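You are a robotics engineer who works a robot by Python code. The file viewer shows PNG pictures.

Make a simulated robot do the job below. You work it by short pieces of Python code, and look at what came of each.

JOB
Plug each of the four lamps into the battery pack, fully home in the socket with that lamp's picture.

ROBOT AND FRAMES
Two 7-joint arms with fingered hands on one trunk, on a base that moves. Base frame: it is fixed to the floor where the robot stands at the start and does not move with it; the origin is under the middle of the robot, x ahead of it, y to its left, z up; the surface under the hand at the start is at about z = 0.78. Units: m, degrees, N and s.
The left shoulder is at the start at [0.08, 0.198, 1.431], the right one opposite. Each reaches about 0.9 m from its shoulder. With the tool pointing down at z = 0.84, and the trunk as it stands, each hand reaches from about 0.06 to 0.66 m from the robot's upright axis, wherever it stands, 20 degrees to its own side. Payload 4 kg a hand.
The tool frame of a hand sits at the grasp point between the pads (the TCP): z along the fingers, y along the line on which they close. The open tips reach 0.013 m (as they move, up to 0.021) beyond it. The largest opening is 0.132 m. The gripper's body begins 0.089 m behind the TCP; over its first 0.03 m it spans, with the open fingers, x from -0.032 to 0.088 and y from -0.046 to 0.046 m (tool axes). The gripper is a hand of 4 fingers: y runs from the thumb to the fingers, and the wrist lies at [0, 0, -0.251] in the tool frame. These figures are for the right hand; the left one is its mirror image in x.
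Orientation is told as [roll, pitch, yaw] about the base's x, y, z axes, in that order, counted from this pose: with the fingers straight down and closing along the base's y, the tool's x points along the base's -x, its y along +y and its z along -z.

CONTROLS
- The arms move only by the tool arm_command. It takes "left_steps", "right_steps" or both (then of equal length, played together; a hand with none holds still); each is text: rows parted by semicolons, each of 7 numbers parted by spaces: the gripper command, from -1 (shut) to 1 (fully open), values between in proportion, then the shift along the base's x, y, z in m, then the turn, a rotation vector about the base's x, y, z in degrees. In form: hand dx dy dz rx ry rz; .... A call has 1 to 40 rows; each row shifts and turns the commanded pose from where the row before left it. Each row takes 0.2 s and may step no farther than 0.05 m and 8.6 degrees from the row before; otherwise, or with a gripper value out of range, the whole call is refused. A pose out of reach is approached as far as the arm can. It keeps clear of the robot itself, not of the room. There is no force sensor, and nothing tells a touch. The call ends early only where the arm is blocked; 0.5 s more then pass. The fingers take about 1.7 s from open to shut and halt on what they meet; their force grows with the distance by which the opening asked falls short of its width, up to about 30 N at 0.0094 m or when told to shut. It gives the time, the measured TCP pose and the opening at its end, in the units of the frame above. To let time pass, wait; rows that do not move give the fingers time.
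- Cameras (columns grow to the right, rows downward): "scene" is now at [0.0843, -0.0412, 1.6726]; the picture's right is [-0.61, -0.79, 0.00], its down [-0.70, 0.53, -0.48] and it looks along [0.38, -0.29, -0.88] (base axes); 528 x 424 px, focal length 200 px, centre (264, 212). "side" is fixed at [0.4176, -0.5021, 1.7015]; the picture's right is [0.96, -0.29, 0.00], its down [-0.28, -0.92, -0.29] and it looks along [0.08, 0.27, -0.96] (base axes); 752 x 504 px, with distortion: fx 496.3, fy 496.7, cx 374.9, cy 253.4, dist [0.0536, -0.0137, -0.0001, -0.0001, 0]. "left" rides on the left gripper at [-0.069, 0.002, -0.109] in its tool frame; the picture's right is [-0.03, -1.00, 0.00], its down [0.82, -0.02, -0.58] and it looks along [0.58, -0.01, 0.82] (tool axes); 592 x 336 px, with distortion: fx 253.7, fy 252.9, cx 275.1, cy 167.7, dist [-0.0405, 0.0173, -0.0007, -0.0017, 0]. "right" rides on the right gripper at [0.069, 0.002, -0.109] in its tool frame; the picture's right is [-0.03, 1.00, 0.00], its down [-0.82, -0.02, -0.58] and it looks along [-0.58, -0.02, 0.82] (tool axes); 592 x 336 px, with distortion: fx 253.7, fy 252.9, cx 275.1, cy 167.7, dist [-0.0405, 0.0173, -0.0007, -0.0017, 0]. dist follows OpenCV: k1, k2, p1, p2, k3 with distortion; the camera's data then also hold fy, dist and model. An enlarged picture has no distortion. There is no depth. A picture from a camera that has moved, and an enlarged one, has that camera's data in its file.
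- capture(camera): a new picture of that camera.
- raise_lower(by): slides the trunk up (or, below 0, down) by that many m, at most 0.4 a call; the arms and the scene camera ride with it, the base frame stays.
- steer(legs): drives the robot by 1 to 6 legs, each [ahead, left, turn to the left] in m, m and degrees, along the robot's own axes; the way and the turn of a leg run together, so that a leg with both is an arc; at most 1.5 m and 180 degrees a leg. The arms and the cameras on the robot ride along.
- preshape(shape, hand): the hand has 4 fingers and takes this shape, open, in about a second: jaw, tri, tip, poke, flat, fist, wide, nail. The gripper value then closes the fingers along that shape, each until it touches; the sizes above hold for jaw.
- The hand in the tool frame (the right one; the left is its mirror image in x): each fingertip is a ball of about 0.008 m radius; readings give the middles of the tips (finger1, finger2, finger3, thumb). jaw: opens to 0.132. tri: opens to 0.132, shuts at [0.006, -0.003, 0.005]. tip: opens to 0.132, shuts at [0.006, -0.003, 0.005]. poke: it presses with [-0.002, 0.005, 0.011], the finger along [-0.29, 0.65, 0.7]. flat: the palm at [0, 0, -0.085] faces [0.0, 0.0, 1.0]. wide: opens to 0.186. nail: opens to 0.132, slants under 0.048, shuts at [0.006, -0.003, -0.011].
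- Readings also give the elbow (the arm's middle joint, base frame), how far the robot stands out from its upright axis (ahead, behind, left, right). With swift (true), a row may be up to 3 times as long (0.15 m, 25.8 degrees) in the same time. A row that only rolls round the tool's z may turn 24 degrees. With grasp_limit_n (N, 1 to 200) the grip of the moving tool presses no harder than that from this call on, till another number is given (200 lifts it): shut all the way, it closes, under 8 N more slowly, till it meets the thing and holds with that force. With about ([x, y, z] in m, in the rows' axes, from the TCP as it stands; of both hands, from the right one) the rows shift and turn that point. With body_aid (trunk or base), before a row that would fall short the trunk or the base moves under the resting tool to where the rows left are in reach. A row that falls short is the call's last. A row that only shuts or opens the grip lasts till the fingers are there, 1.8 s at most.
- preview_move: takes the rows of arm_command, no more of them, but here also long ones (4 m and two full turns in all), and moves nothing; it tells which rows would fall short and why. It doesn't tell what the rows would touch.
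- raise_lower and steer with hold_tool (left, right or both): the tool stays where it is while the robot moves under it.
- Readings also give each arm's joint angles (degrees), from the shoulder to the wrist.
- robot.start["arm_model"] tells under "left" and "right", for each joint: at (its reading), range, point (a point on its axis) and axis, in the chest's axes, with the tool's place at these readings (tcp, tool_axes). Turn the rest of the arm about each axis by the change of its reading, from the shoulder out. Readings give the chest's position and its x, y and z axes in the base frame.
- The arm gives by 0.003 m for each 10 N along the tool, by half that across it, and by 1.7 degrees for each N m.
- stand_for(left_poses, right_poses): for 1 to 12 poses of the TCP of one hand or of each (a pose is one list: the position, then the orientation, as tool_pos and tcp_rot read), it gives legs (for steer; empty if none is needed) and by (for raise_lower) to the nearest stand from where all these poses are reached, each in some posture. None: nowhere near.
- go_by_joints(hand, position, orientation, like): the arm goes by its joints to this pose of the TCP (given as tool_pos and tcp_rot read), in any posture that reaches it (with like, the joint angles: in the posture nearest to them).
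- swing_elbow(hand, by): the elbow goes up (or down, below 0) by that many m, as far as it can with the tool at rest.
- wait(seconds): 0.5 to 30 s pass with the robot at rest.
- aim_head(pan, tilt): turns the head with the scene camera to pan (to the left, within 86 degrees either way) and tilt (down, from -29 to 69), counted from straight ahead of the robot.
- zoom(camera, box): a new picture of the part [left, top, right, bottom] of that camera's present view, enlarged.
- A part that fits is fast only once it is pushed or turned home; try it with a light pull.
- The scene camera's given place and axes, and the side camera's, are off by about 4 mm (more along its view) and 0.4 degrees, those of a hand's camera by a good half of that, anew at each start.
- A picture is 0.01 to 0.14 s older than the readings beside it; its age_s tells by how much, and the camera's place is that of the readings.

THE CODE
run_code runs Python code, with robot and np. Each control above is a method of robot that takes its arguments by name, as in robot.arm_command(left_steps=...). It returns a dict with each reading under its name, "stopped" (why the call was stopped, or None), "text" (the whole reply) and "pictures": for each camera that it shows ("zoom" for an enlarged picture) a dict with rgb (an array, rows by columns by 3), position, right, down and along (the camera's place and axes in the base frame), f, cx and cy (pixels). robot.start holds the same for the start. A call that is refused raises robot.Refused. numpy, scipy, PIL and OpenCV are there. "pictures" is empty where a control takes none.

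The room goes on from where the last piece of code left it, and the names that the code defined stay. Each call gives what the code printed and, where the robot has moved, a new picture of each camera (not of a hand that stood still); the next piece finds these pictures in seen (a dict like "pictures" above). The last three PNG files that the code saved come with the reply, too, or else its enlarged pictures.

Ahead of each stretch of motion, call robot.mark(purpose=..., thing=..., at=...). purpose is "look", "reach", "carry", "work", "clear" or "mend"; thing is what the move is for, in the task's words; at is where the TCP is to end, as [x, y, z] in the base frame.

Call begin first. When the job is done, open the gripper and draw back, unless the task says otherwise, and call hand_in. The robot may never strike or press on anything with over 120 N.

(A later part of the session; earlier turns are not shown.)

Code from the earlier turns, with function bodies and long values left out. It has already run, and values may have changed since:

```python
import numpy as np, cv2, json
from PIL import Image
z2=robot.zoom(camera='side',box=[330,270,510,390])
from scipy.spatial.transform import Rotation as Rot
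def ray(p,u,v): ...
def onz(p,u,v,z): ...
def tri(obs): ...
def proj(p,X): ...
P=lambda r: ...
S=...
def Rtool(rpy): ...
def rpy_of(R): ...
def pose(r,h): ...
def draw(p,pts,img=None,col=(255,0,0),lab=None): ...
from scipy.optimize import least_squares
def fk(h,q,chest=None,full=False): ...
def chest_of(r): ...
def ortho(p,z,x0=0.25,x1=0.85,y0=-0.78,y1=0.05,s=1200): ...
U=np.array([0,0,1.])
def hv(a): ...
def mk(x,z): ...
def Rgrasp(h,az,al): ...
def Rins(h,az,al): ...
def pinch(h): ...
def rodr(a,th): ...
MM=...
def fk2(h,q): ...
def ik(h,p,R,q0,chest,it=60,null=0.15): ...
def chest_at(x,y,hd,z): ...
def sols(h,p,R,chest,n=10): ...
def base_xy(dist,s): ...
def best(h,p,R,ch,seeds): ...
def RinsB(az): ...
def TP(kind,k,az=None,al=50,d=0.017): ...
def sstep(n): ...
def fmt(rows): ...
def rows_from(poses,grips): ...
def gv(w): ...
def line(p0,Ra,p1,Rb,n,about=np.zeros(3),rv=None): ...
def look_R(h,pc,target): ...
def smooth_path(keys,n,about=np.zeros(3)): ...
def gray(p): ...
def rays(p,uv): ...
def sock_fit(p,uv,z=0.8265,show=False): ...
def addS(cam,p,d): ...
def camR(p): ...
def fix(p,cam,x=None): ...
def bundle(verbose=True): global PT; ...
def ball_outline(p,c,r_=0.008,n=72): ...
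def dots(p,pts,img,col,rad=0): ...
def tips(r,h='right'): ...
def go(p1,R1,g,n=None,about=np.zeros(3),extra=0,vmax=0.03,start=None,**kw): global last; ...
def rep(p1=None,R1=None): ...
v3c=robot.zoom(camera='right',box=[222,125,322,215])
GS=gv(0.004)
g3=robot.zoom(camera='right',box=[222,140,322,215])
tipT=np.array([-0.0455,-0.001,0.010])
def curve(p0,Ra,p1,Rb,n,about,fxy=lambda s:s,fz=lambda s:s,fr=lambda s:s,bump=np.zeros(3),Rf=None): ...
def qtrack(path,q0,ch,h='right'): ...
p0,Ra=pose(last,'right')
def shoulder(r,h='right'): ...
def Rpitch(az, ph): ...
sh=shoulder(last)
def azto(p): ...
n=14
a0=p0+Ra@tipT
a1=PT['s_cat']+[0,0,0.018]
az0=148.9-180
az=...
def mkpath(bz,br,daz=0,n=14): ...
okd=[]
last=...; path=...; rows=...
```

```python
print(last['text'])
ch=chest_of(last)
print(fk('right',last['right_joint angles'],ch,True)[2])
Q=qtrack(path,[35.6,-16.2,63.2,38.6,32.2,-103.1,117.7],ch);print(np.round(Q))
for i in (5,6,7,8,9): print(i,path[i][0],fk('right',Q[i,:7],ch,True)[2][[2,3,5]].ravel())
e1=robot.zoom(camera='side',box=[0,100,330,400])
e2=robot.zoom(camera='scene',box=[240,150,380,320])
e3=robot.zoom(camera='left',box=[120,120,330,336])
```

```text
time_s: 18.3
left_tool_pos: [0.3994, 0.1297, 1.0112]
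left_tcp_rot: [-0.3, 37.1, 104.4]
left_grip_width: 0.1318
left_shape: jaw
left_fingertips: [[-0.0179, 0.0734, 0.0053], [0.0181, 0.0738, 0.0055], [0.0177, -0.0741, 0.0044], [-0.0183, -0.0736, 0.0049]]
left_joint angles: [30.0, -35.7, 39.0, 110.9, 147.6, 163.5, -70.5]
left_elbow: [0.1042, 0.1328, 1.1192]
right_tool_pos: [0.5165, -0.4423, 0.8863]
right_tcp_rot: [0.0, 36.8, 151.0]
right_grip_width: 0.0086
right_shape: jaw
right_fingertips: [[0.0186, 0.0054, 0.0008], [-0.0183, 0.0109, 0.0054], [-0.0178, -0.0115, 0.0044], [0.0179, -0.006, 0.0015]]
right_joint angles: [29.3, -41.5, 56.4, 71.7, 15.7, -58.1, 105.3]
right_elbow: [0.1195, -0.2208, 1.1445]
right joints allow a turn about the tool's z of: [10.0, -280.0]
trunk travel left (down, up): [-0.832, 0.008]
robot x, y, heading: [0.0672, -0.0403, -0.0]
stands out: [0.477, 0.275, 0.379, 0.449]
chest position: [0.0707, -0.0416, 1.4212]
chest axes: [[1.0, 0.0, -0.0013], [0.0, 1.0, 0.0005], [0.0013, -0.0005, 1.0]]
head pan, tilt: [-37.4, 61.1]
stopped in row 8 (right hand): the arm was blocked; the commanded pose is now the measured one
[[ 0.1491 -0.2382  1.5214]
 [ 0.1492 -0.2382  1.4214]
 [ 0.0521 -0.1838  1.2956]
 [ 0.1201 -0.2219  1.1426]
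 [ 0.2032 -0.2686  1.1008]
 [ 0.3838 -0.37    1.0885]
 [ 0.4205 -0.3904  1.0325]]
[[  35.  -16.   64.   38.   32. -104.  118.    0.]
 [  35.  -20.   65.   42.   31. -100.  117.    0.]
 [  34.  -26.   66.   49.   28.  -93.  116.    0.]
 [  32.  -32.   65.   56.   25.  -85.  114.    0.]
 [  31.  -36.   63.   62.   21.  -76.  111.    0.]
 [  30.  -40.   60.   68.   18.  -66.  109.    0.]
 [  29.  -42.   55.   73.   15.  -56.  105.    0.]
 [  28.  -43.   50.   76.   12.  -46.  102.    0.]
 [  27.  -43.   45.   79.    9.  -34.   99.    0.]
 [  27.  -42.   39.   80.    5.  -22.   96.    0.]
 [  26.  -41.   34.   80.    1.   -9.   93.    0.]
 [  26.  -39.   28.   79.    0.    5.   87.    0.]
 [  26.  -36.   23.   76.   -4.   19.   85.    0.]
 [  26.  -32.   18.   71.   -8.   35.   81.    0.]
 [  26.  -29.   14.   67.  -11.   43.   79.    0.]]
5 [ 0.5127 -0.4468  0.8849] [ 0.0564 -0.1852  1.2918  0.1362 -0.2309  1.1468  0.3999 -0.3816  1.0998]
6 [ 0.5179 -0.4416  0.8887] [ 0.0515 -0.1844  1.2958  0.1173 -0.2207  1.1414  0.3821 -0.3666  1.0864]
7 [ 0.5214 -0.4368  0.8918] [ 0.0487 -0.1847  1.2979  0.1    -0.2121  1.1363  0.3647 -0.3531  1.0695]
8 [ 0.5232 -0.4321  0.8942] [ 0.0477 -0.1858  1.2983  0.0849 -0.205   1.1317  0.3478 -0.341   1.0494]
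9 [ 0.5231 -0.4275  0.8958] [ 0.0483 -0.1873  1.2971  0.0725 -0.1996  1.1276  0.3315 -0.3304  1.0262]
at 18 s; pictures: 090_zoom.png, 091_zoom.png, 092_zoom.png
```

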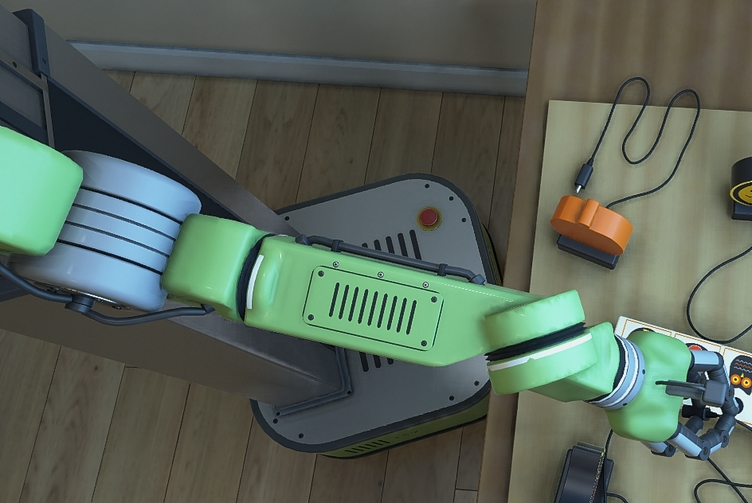

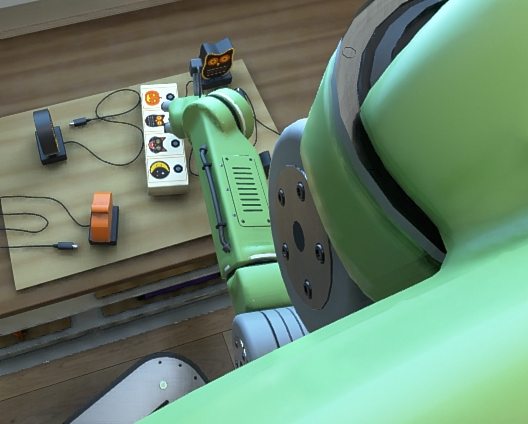

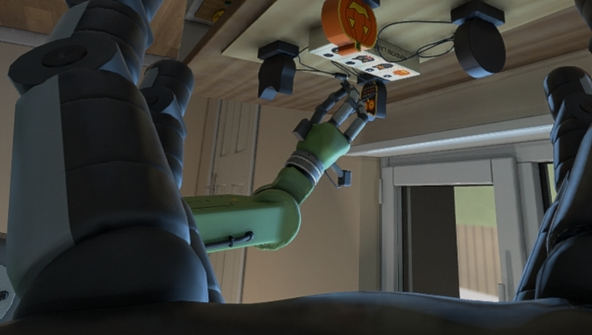

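```python
def ik_q3(h,p,R,q0,ch,q3):
    rg=MM[h]['rg'].copy();MM[h]['rg'][2]=[q3-1e-3,q3+1e-3]
    q0=np.array(q0,float);q0[2]=q3
    c,C=ch;pl=C.T@(p-c);Rl_=C.T@R;idx=[0,1,3,4,5,6];MM[h]['rg']=rg
    def f(x):
        q=q0.copy();q[idx]=x;a,b,_,_=fk2(h,q);return np.r_[a-pl,0.25*Rot.from_matrix(b@Rl_.T).as_rotvec()]
    s=least_squares(f,q0[idx]);q=q0.copy();q[idx]=s.x;return q,np.linalg.norm(s.fun)
p0,Ra=pose(last,'right');q=np.array(last['right_joint angles'])
for q3 in (56,45,35,25,15,5):
    q,e=ik_q3('right',p0,Ra,q,ch,q3);pts=fk2('right',q)[2];print(np.round(q),round(e,4),pts[2],pts[3])
    if q3 in(25,15):
        Q=qtrack(path[6:],q,ch);print(np.round(Q[[2,4,6,8]]));print(np.array([fk2('right',x[:7])[2][[2,3]].ravel() for x in Q[[2,4,6,8]]]))
```

```text
[ 29. -41.  56.  72.  16. -58. 105.] 0.0 [-0.018  -0.143  -0.1262] [ 0.0502 -0.1809 -0.2792]
[ 29. -36.  45.  80.  17. -62. 107.] 0.0 [-0.007  -0.1491 -0.1362] [ 0.048  -0.1797 -0.296 ]
[ 29. -31.  35.  88.  18. -65. 108.] 0.0 [ 0.004  -0.1552 -0.1444] [ 0.0469 -0.1791 -0.3089]
[ 29. -25.  25.  95.  18. -67. 108.] 0.0 [ 0.0157 -0.1617 -0.1514] [ 0.0463 -0.1787 -0.3195]
[[ 27. -29.  18.  98.  10. -40. 101.   0.]
 [ 26. -29.  10.  96.   3. -13.  94.   0.]
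 [ 26. -25.   1.  90.  -3.  16.  85.   0.]
 [ 26. -21.  -3.  79. -10.  41.  79.   0.]]
[[ 0.0063 -0.1593 -0.1466  0.0088 -0.1606 -0.3183]
 [ 0.0047 -0.1601 -0.1461 -0.0135 -0.1511 -0.3166]
 [ 0.0142 -0.1656 -0.1517 -0.019  -0.1496 -0.3194]
 [ 0.0252 -0.1711 -0.1568 -0.0069 -0.1558 -0.3248]]
[ 29. -20.  15. 101.  19. -69. 109.] 0.0 [ 0.0279 -0.1685 -0.1573] [ 0.0461 -0.1786 -0.3278]
[[ 27. -25.   9. 103.  11. -42. 101.   0.]
 [ 26. -26.   3. 100.   3. -14.  94.   0.]
 [ 26. -23.  -4.  92.  -3.  16.  85.   0.]
 [ 26. -19.  -6.  80. -10.  41.  79.   0.]]
[[ 0.0167 -0.1647 -0.1525  0.0079 -0.1602 -0.3239]
 [ 0.0133 -0.1644 -0.151  -0.0145 -0.1506 -0.3199]
 [ 0.0199 -0.1684 -0.1545 -0.0196 -0.1493 -0.3205]
 [ 0.0286 -0.1728 -0.1582 -0.0072 -0.1556 -0.3253]]
[ 29. -15.   5. 107.  20. -70. 109.] 0.0 [ 0.0405 -0.1755 -0.1619] [ 0.0461 -0.1786 -0.3335]
at 18 s; pictures: none, as the robot has not moved
```

```python
robot.mark(purpose='mend',thing='plug of the cat lamp',at=list(last['right_tool_pos']))
last=robot.swing_elbow(hand='right',by=-0.045);rep();print(last['right_elbow'])
p0,Ra=pose(last,'right');sh=shoulder(last);a0=p0+Ra@tipT;ph0=last['right_tcp_rot'][1];az0=last['right_tcp_rot'][2]-180
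def mkpath2(daz,n=10):
    path=[]
    for s in sstep(n):
        f=1-(1-s)**2;a=a0+(a1-a0)*np.array([s,f,s])
        w=min(1,s/0.2);az=az0*(1-w)+(azto(a)+daz)*w;R=Rpitch(az,ph0+(90-ph0)*s);path.append((a-R@tipT,R))
    path[0]=(p0,Ra);return path
print(a0,a1)
for daz in (-0.9,-0.6,-0.3,0,0.3,0.6):
    rows=rows_from(mkpath2(daz),[GS]*10)
    tx=robot.preview_move(right_steps=fmt(rows))['text'];print(daz,tx.split('\n')[0][:120])
print(np.round(qtrack(mkpath2(0),last['right_joint angles'],chest_of(last))))
```

```text
stopped None pos [ 0.516  -0.4421  0.8867] rot [0.0, 36.8, 150.9] w 0.0086 q [29.3, -40.3, 53.9, 74.1, 16.1, -59.5, 105.8]
 tips [[0.0186, 0.0054, 0.0008], [-0.0183, 0.0109, 0.0054], [-0.0178, -0.0115, 0.0044], [0.0179, -0.006, 0.0015]]
[0.1217, -0.2215, 1.1392]
[ 0.4899 -0.4264  0.8514] [ 0.5045 -0.4084  0.8444]
-0.9 right hand would fall short: row 7, 8, 9, 10 (row 7: the arm would meet the robot's body; short by 0.005 m and 6.0 degre
-0.6 right hand would fall short: row 7, 8, 9, 10 (row 7: the arm would meet the robot's body; short by 0.005 m and 6.0 degre
-0.3 every row is in reach
0 every row is in reach
0.3 right hand would fall short: row 7, 8, 9, 10 (row 7: the arm would meet the robot's body; short by 0.005 m and 6.0 degre
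0.6 right hand would fall short: row 7, 8, 9, 10 (row 7: the arm would meet the robot's body; short by 0.005 m and 6.0 degre
[[ 29. -40.  53.  74.  16. -60. 106.   0.]
 [ 29. -41.  50.  77.  14. -55. 105.   0.]
 [ 28. -42.  46.  81.  12. -45. 102.   0.]
 [ 28. -43.  41.  84.   9. -35.  98.   0.]
 [ 28. -42.  36.  85.   7. -24.  95.   0.]
 [ 27. -41.  31.  85.   5. -13.  92.   0.]
 [ 27. -38.  22.  87.  10.  -2.  81.   0.]
 [ 27. -27.   0.  95.  -5.   8.  91.   0.]
 [ 26. -25.  -2.  90.  -6.  20.  86.   0.]
 [ 26. -22.  -4.  84.  -9.  33.  82.   0.]
 [ 26. -20.  -4.  80. -11.  41.  80.   0.]]
at 19 s; pictures: scene, side
```

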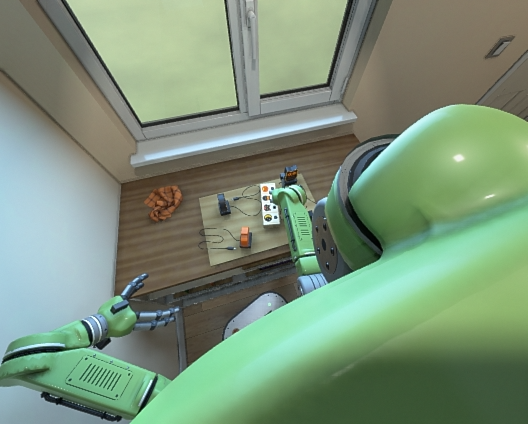

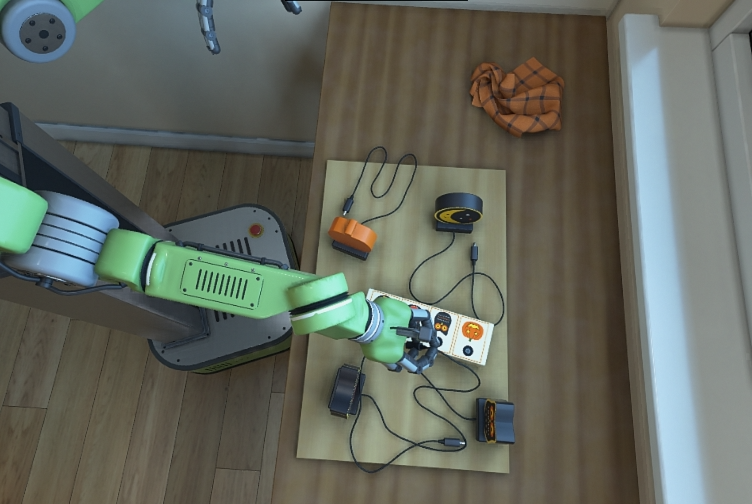

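```python
print(last['text'])
```

```text
time_s: 19.4
left_tool_pos: [0.3988, 0.13, 1.0113]
left_tcp_rot: [-0.2, 37.2, 104.3]
left_grip_width: 0.1318
left_shape: jaw
left_fingertips: [[-0.0179, 0.0734, 0.0053], [0.0181, 0.0738, 0.0055], [0.0177, -0.0741, 0.0044], [-0.0183, -0.0736, 0.0049]]
left_joint angles: [30.0, -37.0, 41.1, 109.7, 148.0, 163.0, -70.2]
left_elbow: [0.1034, 0.1308, 1.1233]
right_tool_pos: [0.516, -0.4421, 0.8867]
right_tcp_rot: [0.0, 36.8, 150.9]
right_grip_width: 0.0086
right_shape: jaw
right_fingertips: [[0.0186, 0.0054, 0.0008], [-0.0183, 0.0109, 0.0054], [-0.0178, -0.0115, 0.0044], [0.0179, -0.006, 0.0015]]
right_joint angles: [29.3, -40.3, 53.9, 74.1, 16.1, -59.5, 105.8]
right_elbow: [0.1217, -0.2215, 1.1392]
trunk travel left (down, up): [-0.832, 0.008]
robot x, y, heading: [0.0673, -0.0403, -0.0]
stands out: [0.477, 0.275, 0.379, 0.449]
chest position: [0.07, -0.0394, 1.4197]
chest axes: [[1.0, 0.0001, -0.0006], [-0.0001, 1.0, 0.0001], [0.0006, -0.0001, 1.0]]
head pan, tilt: [-37.4, 61.1]
at 19 s; pictures: none, as the robot has not moved
```

```python
last=robot.steer(legs=[[0.003,0.035,-14]],hold_tool='right');rep();print(last['robot x, y, heading'],last['chest position'],last['left_tool_pos'],last['left_joint angles'])
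p0,Ra=pose(last,'right');sh=shoulder(last);a0=p0+Ra@tipT;ph0=last['right_tcp_rot'][1];az0=last['right_tcp_rot'][2]-180
print(a0,a1,sh,azto(a1))
for daz in (-1.2,-0.9,-0.6,-0.3,0,0.3,0.6,0.9,1.2):
    rows=rows_from(mkpath2(daz),[GS]*10)
    tx=robot.preview_move(right_steps=fmt(rows))['text'];print(daz,tx.split('\n')[0][:120])
print(np.round(qtrack(mkpath2(0),last['right_joint angles'],chest_of(last))))
```

```text
stopped None pos [ 0.517  -0.4413  0.8879] rot [0.1, 36.7, 151.1] w 0.0086 q [14.6, -30.2, 52.9, 65.9, 15.9, -60.7, 107.0]
 tips [[0.0186, 0.0054, 0.0008], [-0.0183, 0.0109, 0.0054], [-0.0178, -0.0115, 0.0044], [0.0179, -0.006, 0.0015]]
[0.078, -0.0044, -14.2] [0.0787, -0.0058, 1.4185] [0.4362, 0.0821, 1.0109] [30.0, -37.0, 41.1, 109.8, 148.0, 162.9, -70.1]
[ 0.4908 -0.4257  0.8527] [ 0.5045 -0.4084  0.8444] [ 0.1075 -0.2155  1.4189] -25.912313856889813
-1.2 right hand would fall short: row 8, 9, 10 (row 8: the arm can't take that pose from this posture; short by 0.004 m and 6
-0.9 right hand would fall short: row 8, 9, 10 (row 8: the arm can't take that pose from this posture; short by 0.004 m and 6
-0.6 right hand would fall short: row 8, 9, 10 (row 8: the arm can't take that pose from this posture; short by 0.004 m and 6
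-0.3 every row is in reach
0 every row is in reach
0.3 every row is in reach
0.6 right hand would fall short: row 8, 9, 10 (row 8: the arm can't take that pose from this posture; short by 0.004 m and 6
0.9 right hand would fall short: row 9 (row 9: joint 5 at its end (1 is at the shoulder); short by 0.005 m and 6.0 degrees; 
1.2 right hand would fall short: row 9 (row 9: joint 5 at its end (1 is at the shoulder); short by 0.004 m and 6.0 degrees; 
[[ 15. -30.  53.  66.  16. -61. 107.   0.]
 [ 15. -32.  51.  68.  15. -56. 105.   0.]
 [ 14. -34.  48.  72.  12. -46. 102.   0.]
 [ 14. -36.  44.  74.  10. -36.  99.   0.]
 [ 13. -37.  40.  76.   7. -26.  96.   0.]
 [ 13. -36.  36.  76.   4. -15.  93.   0.]
 [ 13. -35.  31.  75.   5.  -3.  87.   0.]
 [ 13. -30.  21.  77.  -4.   7.  90.   0.]
 [ 12. -27.  17.  74.  -6.  19.  86.   0.]
 [ 12. -23.  13.  69.  -9.  32.  82.   0.]
 [ 12. -21.  11.  66. -10.  39.  80.   0.]]
at 22 s; pictures: scene, left, side
```

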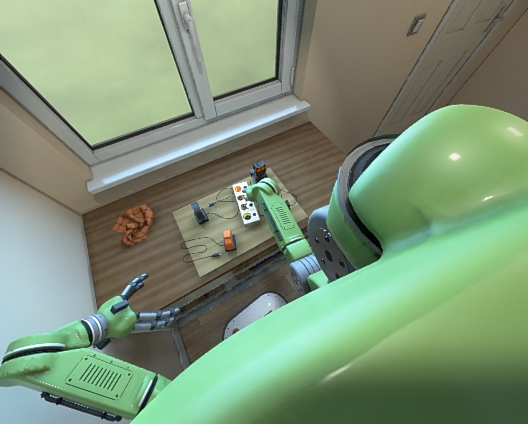

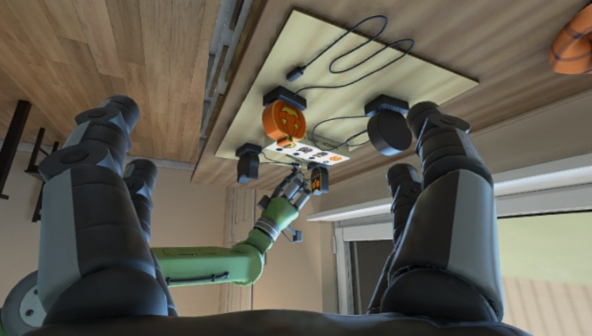

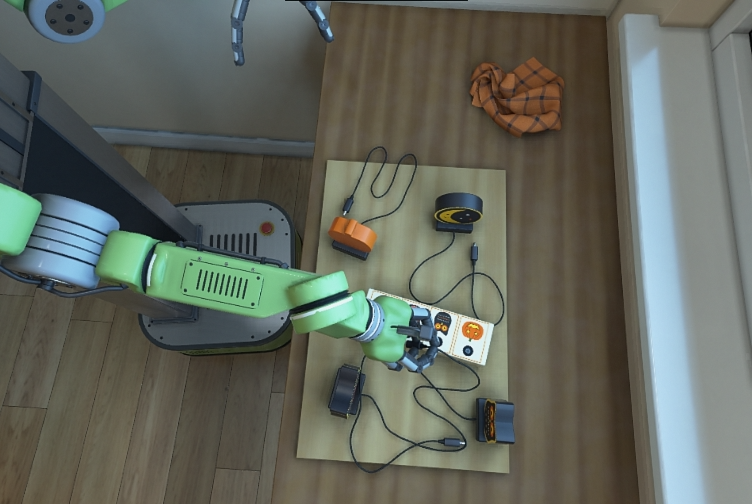

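```python
path=mkpath2(0);rows=rows_from(path,[GS]*10)
robot.mark(purpose='carry',thing='plug of the cat lamp',at=path[-1][0].tolist())
last=robot.arm_command(right_steps=fmt(rows));rep(*path[-1])
i1=robot.zoom(camera='right',box=[222,150,332,240])
i2=robot.zoom(camera='left',box=[245,125,345,195])
```

```text
stopped None pos [ 0.4942 -0.4051  0.8894] rot [-74.9, 89.8, 79.0] w 0.0086 q [11.8, -24.2, 18.9, 59.9, -10.0, 41.1, 79.0]
 tips [[0.0186, 0.0054, 0.0008], [-0.0183, 0.0109, 0.0054], [-0.0178, -0.0115, 0.0044], [0.0179, -0.006, 0.0015]]
 err mm [-0.837  -0.1921 -0.5452] deg [ 0.1964 -0.0378 -0.1877]
at 25 s; pictures: scene, right, side, 113_zoom.png, 114_zoom.png
```

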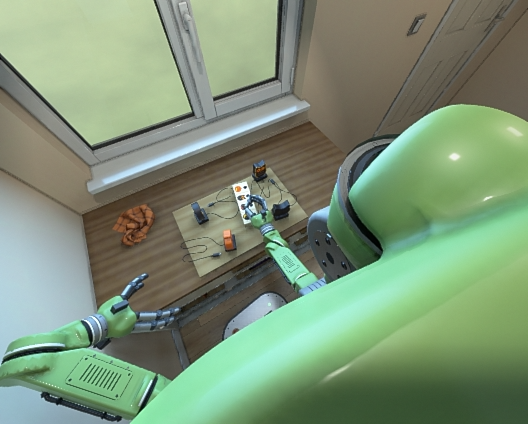

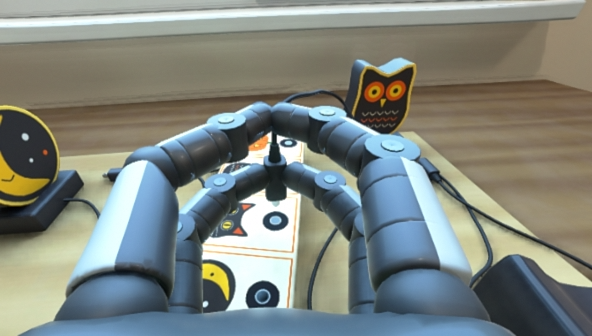

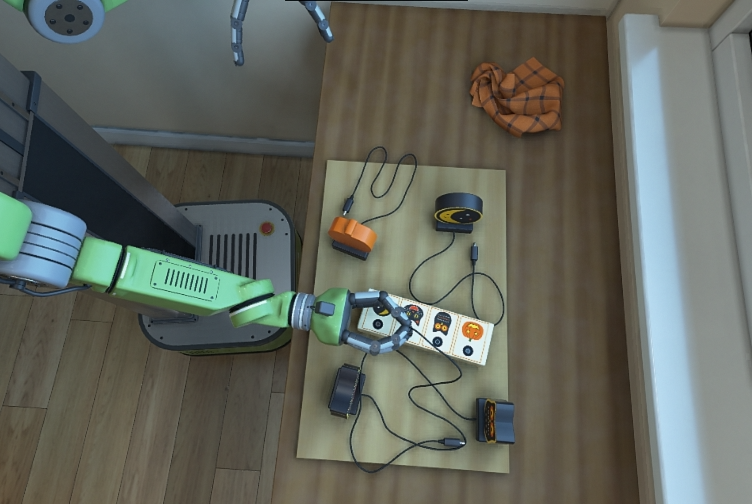

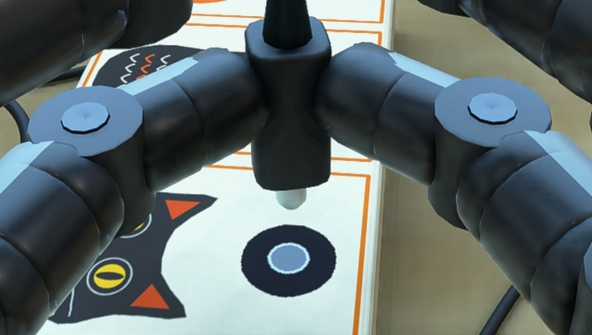

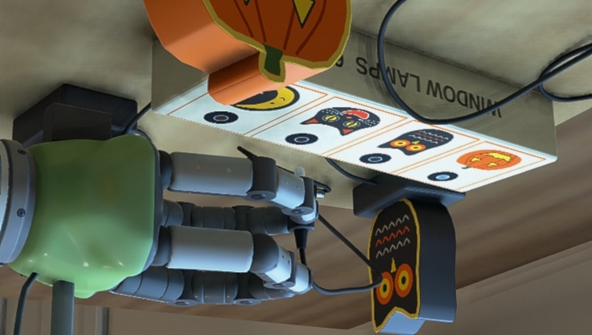

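```python
i3=robot.zoom(camera='right',box=[222,185,322,320])
for cam,z,ks in (('right',i3,('cat','moon')),('left',i2,('moon','cat','owl','pump'))):
    pf=fix(P(z),cam);addS(cam,P(z),{k:proj(pf,PT['s_'+k])[0] for k in ks})
bundle()
def crop(p,c,w,h,s):
    x,y=int(c[0]-w/2),int(c[1]-h/2);im=p['rgb'][max(0,y):y+h,max(0,x):x+w]
    return cv2.resize(im,None,fx=s,fy=s,interpolation=cv2.INTER_CUBIC),(max(0,x),max(0,y))
def gam(im,g=0.55): return (255*(im/255.)**g).astype(np.uint8)
a,o=crop(P(i2),(303,175),130,130,6);print(o);Image.fromarray(gam(a,0.7)).save('a.png')
a,o=crop(P(i1),(290,155),150,310,3);print(o);Image.fromarray(gam(a)).save('b.png')
a,o1=crop(P(v3c),(300,190),130,270,3);b,o2=crop(P(g3),(310,160),150,300,3);print(o1,o2,P(v3c)['f'],P(g3)['f'],P(i1)['f'])
H=max(a.shape[0],b.shape[0]);pad=lambda m:np.pad(m,((0,H-m.shape[0]),(0,0),(0,0)))
Image.fromarray(gam(np.hstack([pad(a),pad(b)]))).save('c.png')
```

```text
right cat [304.1282  87.2951] 9.05 60
right moon [272.8902 275.5353] 9.03 44
left moon [221.0152 117.549 ] 8.76 60
left cat [301.6274 139.0322] 8.78 60
left owl [375.208  158.6431] 8.75 60
left pump [442.7664 176.6273] 8.71 60
side [-0.5947 -0.0107 -0.3271] [-0.0059 -0.0738 -0.2256]
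right [ 0.0225  0.7079 -1.9822] [ 0.0772 -0.0065 -0.1157]
left [-0.0043  2.1337 -2.056 ] [-0.0868 -0.0062  0.2327]
scene [-0.3857  0.3623  1.2766] [-0.3787 -0.1021 -0.066 ]
c_rel [ 0.4728 -0.4827  0.7956] [0.3779 0.364  0.8609]
c_tip [ 0.4343 -0.4593  0.7946] [0.3879 0.4487 0.6455]
or1 [ 0.4723 -0.4041  0.8288] [0.3888 0.4598 0.2987]
s_cat [ 0.5045 -0.4085  0.8288] [0.2208 0.2344 0.2834]
s_moon [ 0.4592 -0.3789  0.8288] [0.2352 0.2413 0.2913]
s_owl [ 0.5498 -0.438   0.8288] [0.2777 0.3158 0.2819]
s_pump [ 0.5951 -0.4675  0.8288] [0.3611 0.406  0.2963]
res [-0.2 -0.1  0.   0.1  0.1 -0.   0.1 -0.1  0.7  0.4  0.3  0.2  0.3  0.3  0.1  0.2  0.  -0.7  0.2 -0.2 -0.1  0.2 -0.2  0.7 -0.6 -0.3 -0.7 -0.4 -0.5
 -0.3 -0.5 -0.4 -0.1 -0.  -0.7 -0.6  0.1 -0.3 -0.2 -0.1  0.1  0.   0.1 -0.1  0.1 -0.5  0.8 -0.1  1.6  0.2  0.5 -0.8  0.   1.1 -1.1  0.4  1.8  1.5
  0.5  0.3  0.6  0.5 -0.   0.5 -0.3 -0.3  0.1  0.5 -0.2  0.1 -0.2  0.   0.1 -0.1  0.2 -0.1]
(238, 110)
(215, 0)
(235, 55) (235, 10) 937.1 1125.0 935.3
at 25 s; pictures: a.png, b.png, c.png
```

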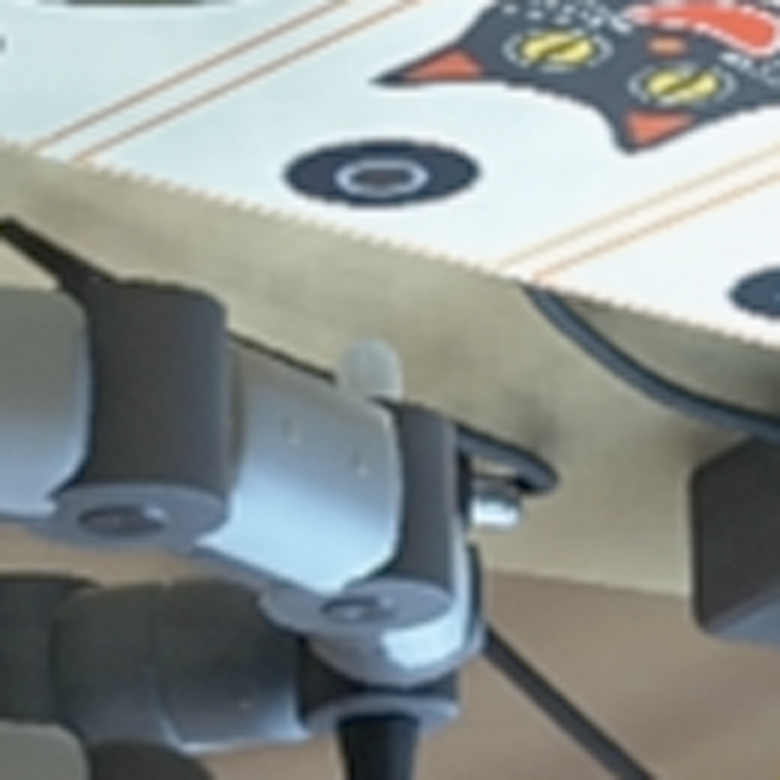

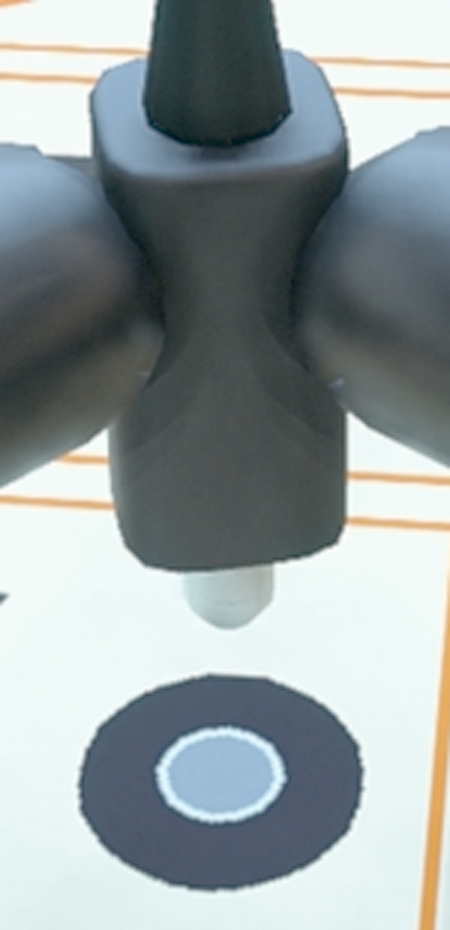

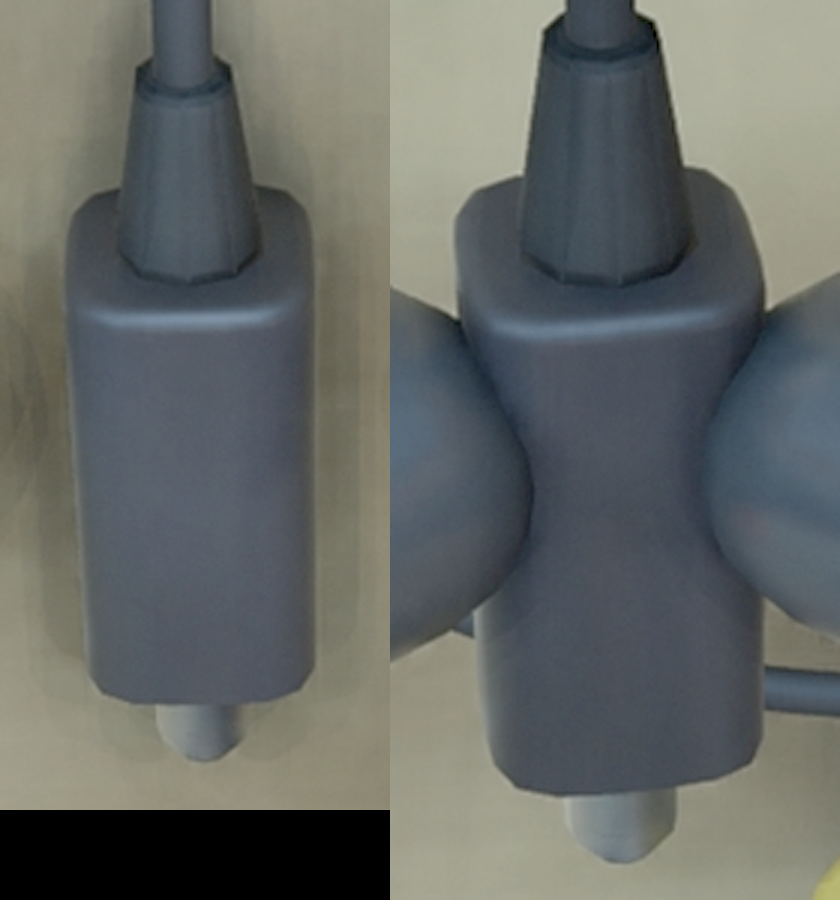

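```python
pr_,pl_=fix(P(i1),'right'),fix(P(i2),'left')
c,e=tri([(pr_,291.2,194.5),(pl_,299.5,171.8)]);print('tip ball',c,e,(c-PT['s_cat'])*1000)
p0,Ra=pose(last,'right');print('tool',Ra.T@(c-p0))
c2,e=tri([(pr_,215+218/3,104/3),(pl_,238+378/6,110+706/6)]);print('relief base',c2,e,(c2-c)*1000, Ra.T@(c2-p0))
# expectation from the table
pg_,Rg_=np.array([0.4722,-0.4847,0.8042]),Rtool([0,0.1,149.0])
print('from table',Rg_.T@(PT['c_tip']-hv(148.75)*0.00275-pg_),Rg_.T@(PT['c_rel']-pg_))
```

```text
tip ball [ 0.5028 -0.4086  0.8473] [0.0004393980055264475, 0.0004393980055262894] [-1.698  -0.1453 18.4722]
tool [-0.0421 -0.0005  0.0093]
relief base [ 0.5036 -0.4094  0.8791] [0.0003136365694441353, 0.0003136365694440653] [ 0.7607 -0.7628 31.8131] [-0.0103 -0.0003  0.0103]
from table [-0.0428 -0.0022  0.0095] [-0.0006 -0.002   0.0086]
at 25 s; pictures: none, as the robot has not moved
```

```python
def rel(steps,g,**kw):
    global last
    rows=[[g,*s,0,0,0] if len(s)==3 else [g,*s] for s in steps]
    last=robot.arm_command(right_steps=fmt(rows),**kw);rep();return last
tipB=np.array([-0.0424,-0.0005,0.0094])
robot.mark(purpose='carry',thing='plug of the cat lamp',at=(p0+[0.0016,0.0001,-0.025]).tolist())
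rel([[0.0012,0.0001,-0.006],[0.0004,0,-0.005],[0,0,-0.003]],GS)
p0,Ra=pose(last,'right');print((p0+Ra@tipB-PT['s_cat'])*1000)
i4=robot.zoom(camera='right',box=[245,170,305,225])
i5=robot.zoom(camera='left',box=[275,135,320,170])
```

```text
stopped None pos [ 0.4953 -0.4053  0.8756] rot [-76.6, 89.7, 77.3] w 0.0086 q [11.4, -21.1, 16.8, 56.3, -10.2, 44.1, 77.7]
 tips [[0.0186, 0.0054, 0.0008], [-0.0183, 0.0109, 0.0054], [-0.0178, -0.0115, 0.0044], [0.0179, -0.006, 0.0015]]
[-0.5141 -0.2967  4.3708]
at 26 s; pictures: scene, right, side, 118_zoom.png, 119_zoom.png
```

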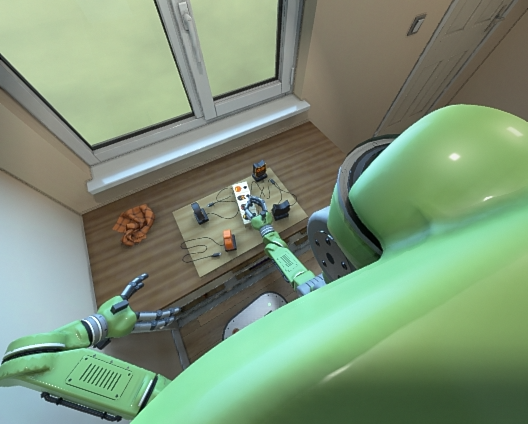

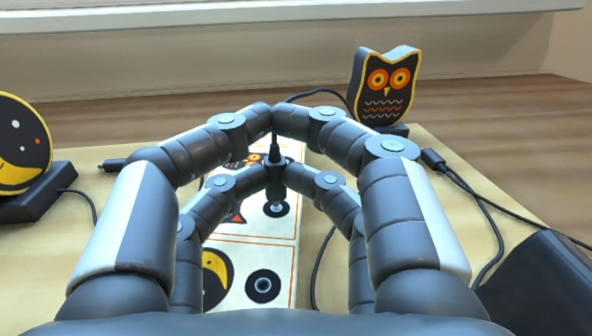

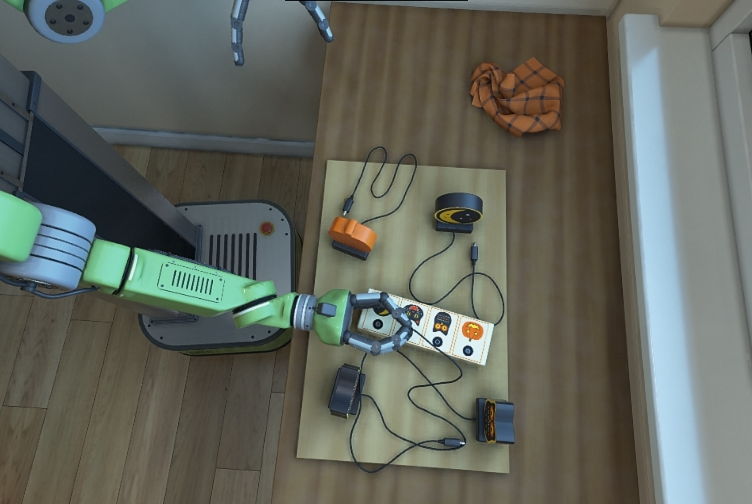

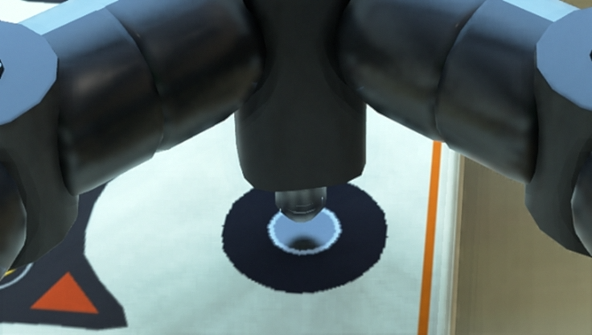

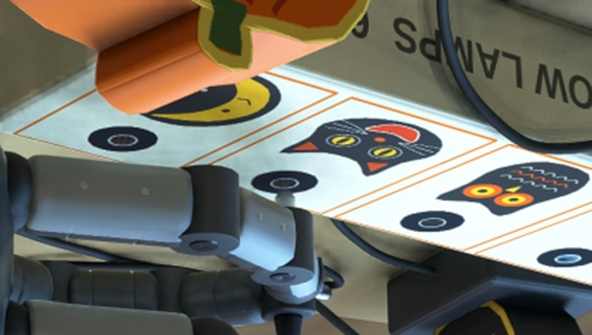

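```python
robot.mark(purpose='work',thing='plug of the cat lamp',at=(p0+[0.0005,0.0003,-0.0112]).tolist())
rel([[0.0005,0.0003,-0.003],[0,0,-0.003],[0,0,-0.003],[0,0,-0.002],[0,0,-0.002]],GS)
p0,Ra=pose(last,'right');print((p0+Ra@tipB-PT['s_cat'])*1000)
i4=robot.zoom(camera='right',box=[245,150,305,225])
i5=robot.zoom(camera='left',box=[275,135,320,170])
```

```text
stopped None pos [ 0.4976 -0.4049  0.8675] rot [-161.8, 89.5, -7.9] w 0.0086 q [11.4, -18.1, 14.7, 53.1, -11.1, 47.4, 76.8]
 tips [[0.0186, 0.0054, 0.0008], [-0.0189, 0.011, 0.004], [-0.0178, -0.0115, 0.0044], [0.018, -0.0059, 0.0027]]
[ 2.1032 -0.1641 -3.64  ]
at 27 s; pictures: scene, right, side, 122_zoom.png, 123_zoom.png
```

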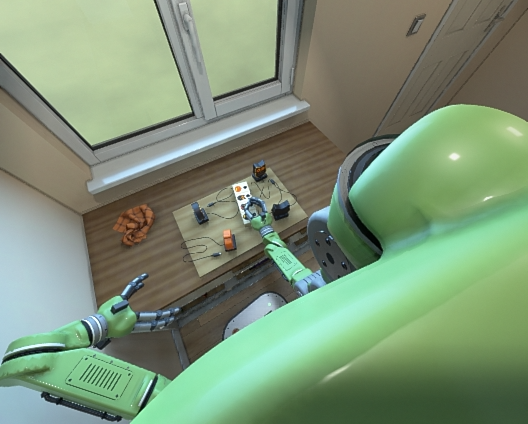

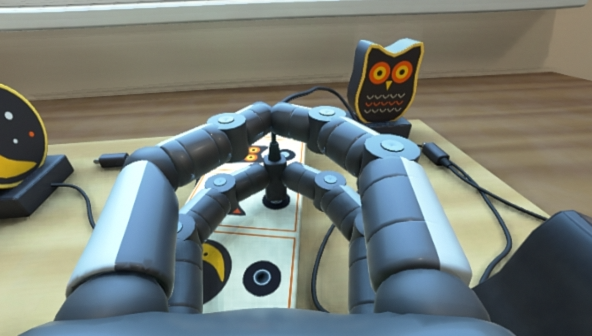

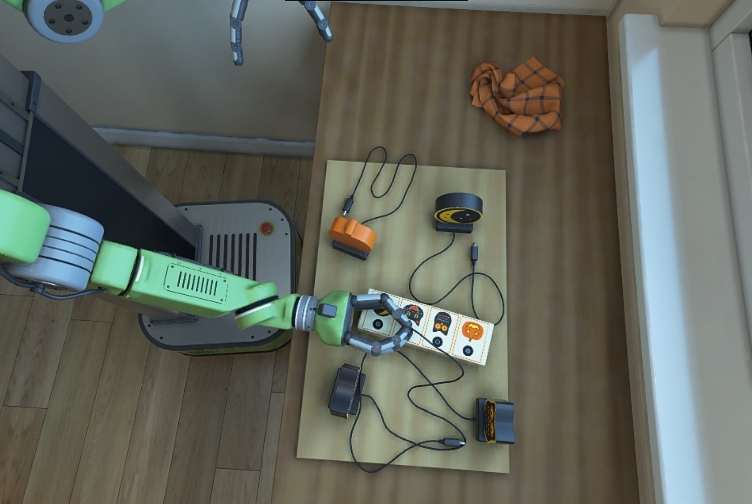

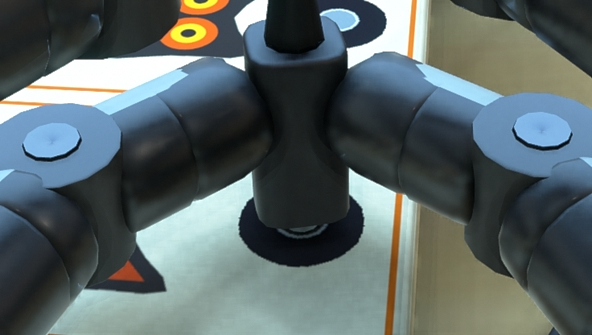

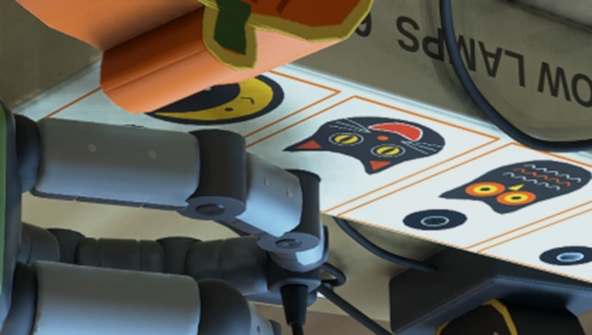

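```python
def plug_pts(face,ax,side,W=0.00635,rc=0.003):
    ax=ax/np.linalg.norm(ax);e1=side-ax*(side@ax);e1/=np.linalg.norm(e1);e2=np.cross(ax,e1)
    sq=[]
    for k,(sx,sy) in enumerate([(1,1),(-1,1),(-1,-1),(1,-1)]):
        for a in np.linspace(k*90,k*90+90,6): sq.append([sx*(W-rc)+rc*np.cos(np.radians(a)),sy*(W-rc)+rc*np.sin(np.radians(a))])
    sq=np.array(sq+[sq[0]]);ring=sq[:,:1]*e1+sq[:,1:]*e2
    t=np.linspace(0,2*np.pi,25);circ=np.cos(t)[:,None]*e1+np.sin(t)[:,None]*e2
    return [face+ring,face-ax*0.0258+ring,face-ax*0.0258+circ*0.0037,face-ax*0.0358+circ*0.0025,face+ax*0.0067+circ*0.00275]
def overlay(p,curves,c,w,h,s,cols=None,g=0.6):
    a,o=crop(p,c,w,h,s);a=np.ascontiguousarray(gam(a,g))
    for i,cv in enumerate(curves):
        q=(proj(p,cv)-o)*s
        cv2.polylines(a,[np.round(q*8).astype(np.int32)],False,(255,0,0) if cols is None else cols[i],1,cv2.LINE_AA,3)
    return a
def circle(c,r_): return np.array([c+r_*hv(a) for a in range(0,361,10)])
pf=fix(P(i4),'right');sc_=PT['s_cat']
ims=[]
for gap in (0.0,0.003,0.005):
    ims.append(overlay(pf,plug_pts(sc_+[0,0,gap],-U,Ra[:,1])[:4]+[circle(sc_,0.009),circle(sc_,0.00375)],(298,140),150,280,3,[(255,0,0)]*4+[(0,255,0)]*2))
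Image.fromarray(np.hstack(ims)).save('a.png')
sz=robot.zoom(camera='side',box=[330,270,510,390])
d=np.abs(P(sz)['rgb'].astype(int)-P(z2)['rgb'].astype(int)).astype(np.uint8)
Image.fromarray(P(sz)['rgb']).save('b.png')
for k in ('moon','owl','pump'): print(k,sock_fit(P(sz),S[k][0]),sock_fit(P(z2),S[k][0]))
```

```text
moon (array([200.0379, 227.871 ]), np.float64(0.009031371329302037), 60) (array([200.0237, 227.8755]), np.float64(0.009030899719097141), 60)
owl (array([449.1357, 301.6034]), np.float64(0.009189834721427247), 52) (array([449.4891, 301.0947]), np.float64(0.009045279661578863), 60)
pump (array([576.2025, 338.3131]), np.float64(0.009038921122845489), 60) (array([576.1911, 338.3155]), np.float64(0.009041297821154475), 60)
at 27 s; pictures: a.png, b.png
```

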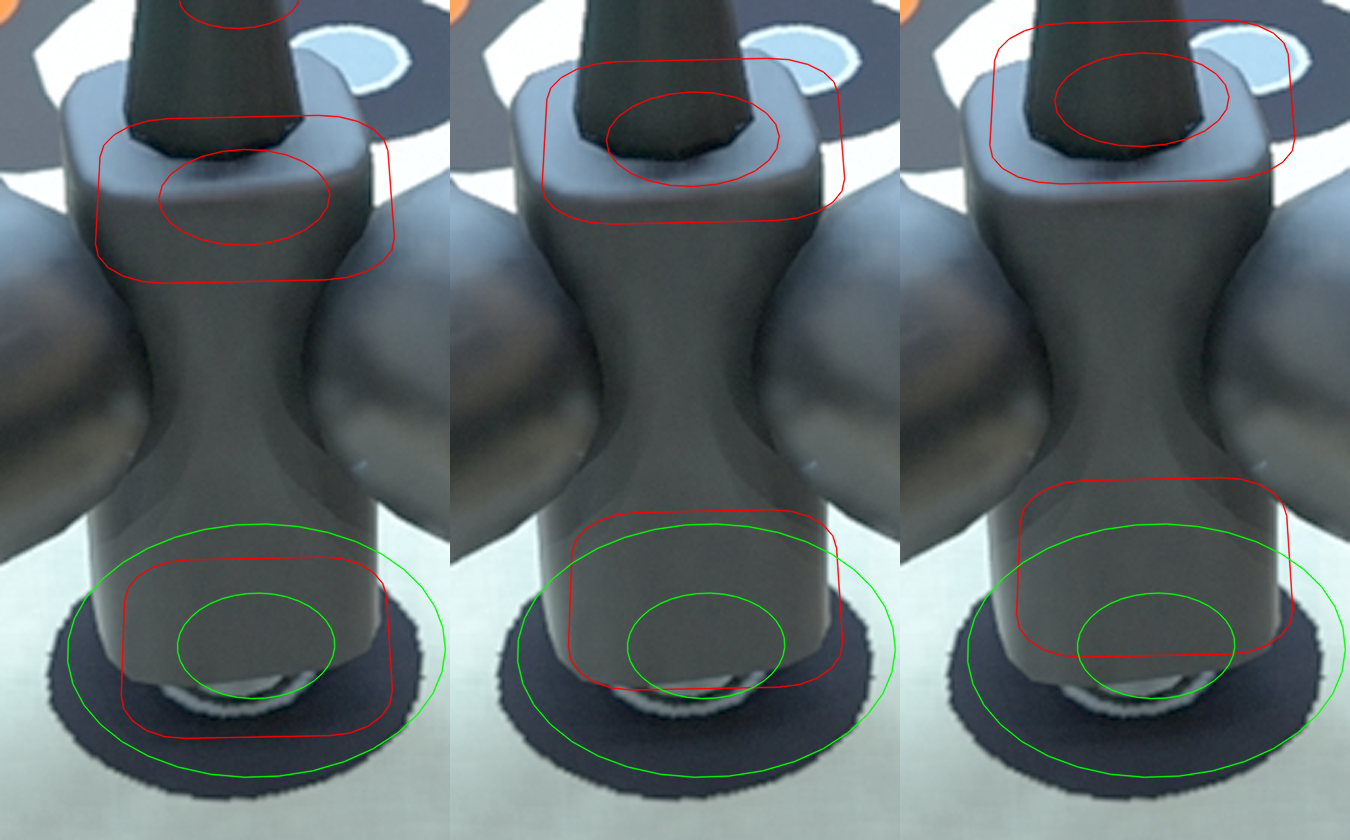

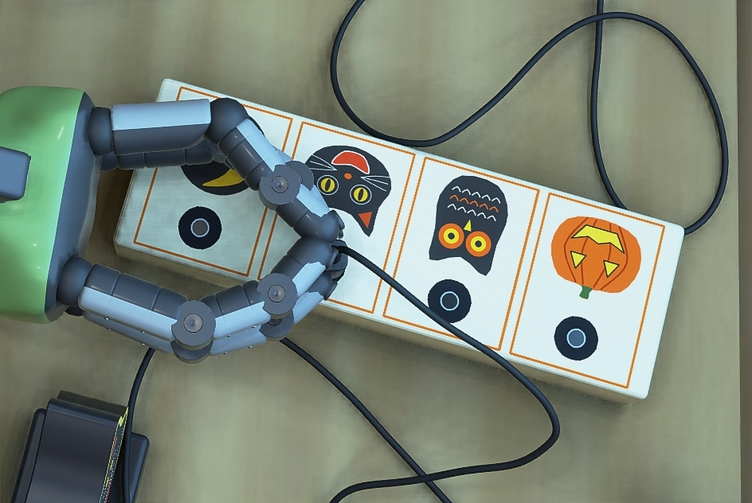

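```python
hh=hv(-26)
rel([list(-hh*0.0008+[0,0,-0.002]),list(-hh*0.0006+[0,0,-0.002]),list(-hh*0.0003+[0,0,-0.001])],GS)
p0,Ra=pose(last,'right');print((p0+Ra@tipB-PT['s_cat'])*1000)
i4=robot.zoom(camera='right',box=[245,150,305,225])
```

```text
stopped None pos [ 0.4958 -0.4037  0.8631] rot [-156.6, 89.6, -2.6] w 0.0086 q [11.4, -17.2, 14.0, 52.0, -11.4, 48.5, 76.5]
 tips [[0.0186, 0.0054, 0.0008], [-0.0189, 0.011, 0.004], [-0.0178, -0.0115, 0.0044], [0.018, -0.0059, 0.0027]]
[ 0.239   1.0884 -8.0582]
at 28 s; pictures: scene, right, side, 127_zoom.png
```

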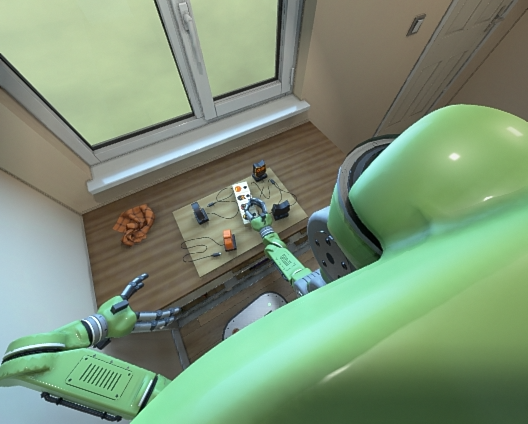

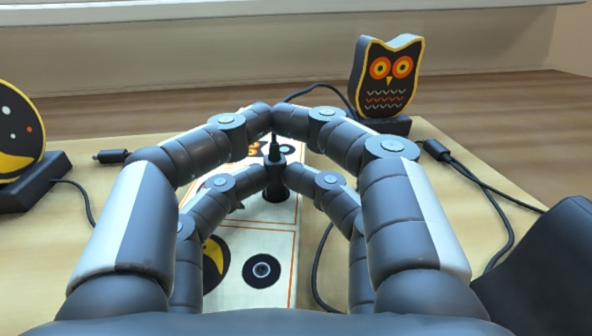

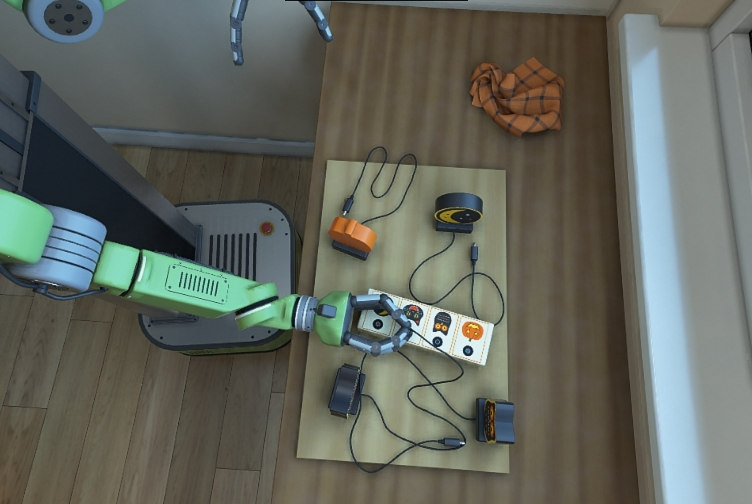

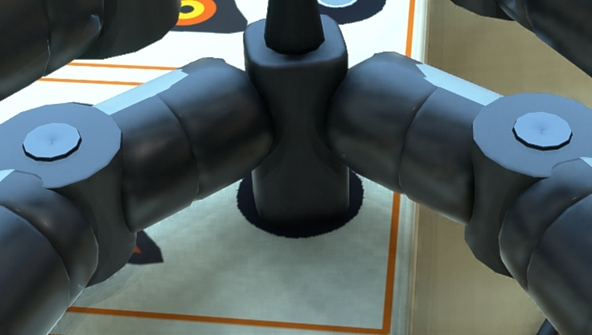

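```python
rel([list(-hh*0.0004+[0,0,-0.0015]),list(-hh*0.0003+[0,0,-0.0015])],GS)
p0,Ra=pose(last,'right');print((p0+Ra@tipB-PT['s_cat'])*1000)
i6=robot.zoom(camera='right',box=[245,150,305,225])
ims=[]
for z in (i4,i6):
    pf=fix(P(z),'right')
    ims.append(overlay(pf,plug_pts(sc_,-U,Ra[:,1])[:2]+[circle(sc_,0.009)],(298,130),160,260,4,[(255,0,0)]*2+[(0,255,0)]*2,g=0.45))
Image.fromarray(np.hstack(ims)).save('a.png')
```

```text
stopped None pos [ 0.4928 -0.403   0.8569] rot [-131.2, 89.7, 22.7] w 0.0086 q [11.4, -16.7, 13.2, 51.1, -11.7, 49.6, 76.2]
 tips [[0.0186, 0.0054, 0.0008], [-0.0175, 0.0087, 0.0027], [-0.0185, -0.0097, 0.0035], [0.018, -0.0059, 0.0027]]
[ -2.8582   1.8723 -14.2859]
at 28 s; pictures: scene, right, side, a.png
```

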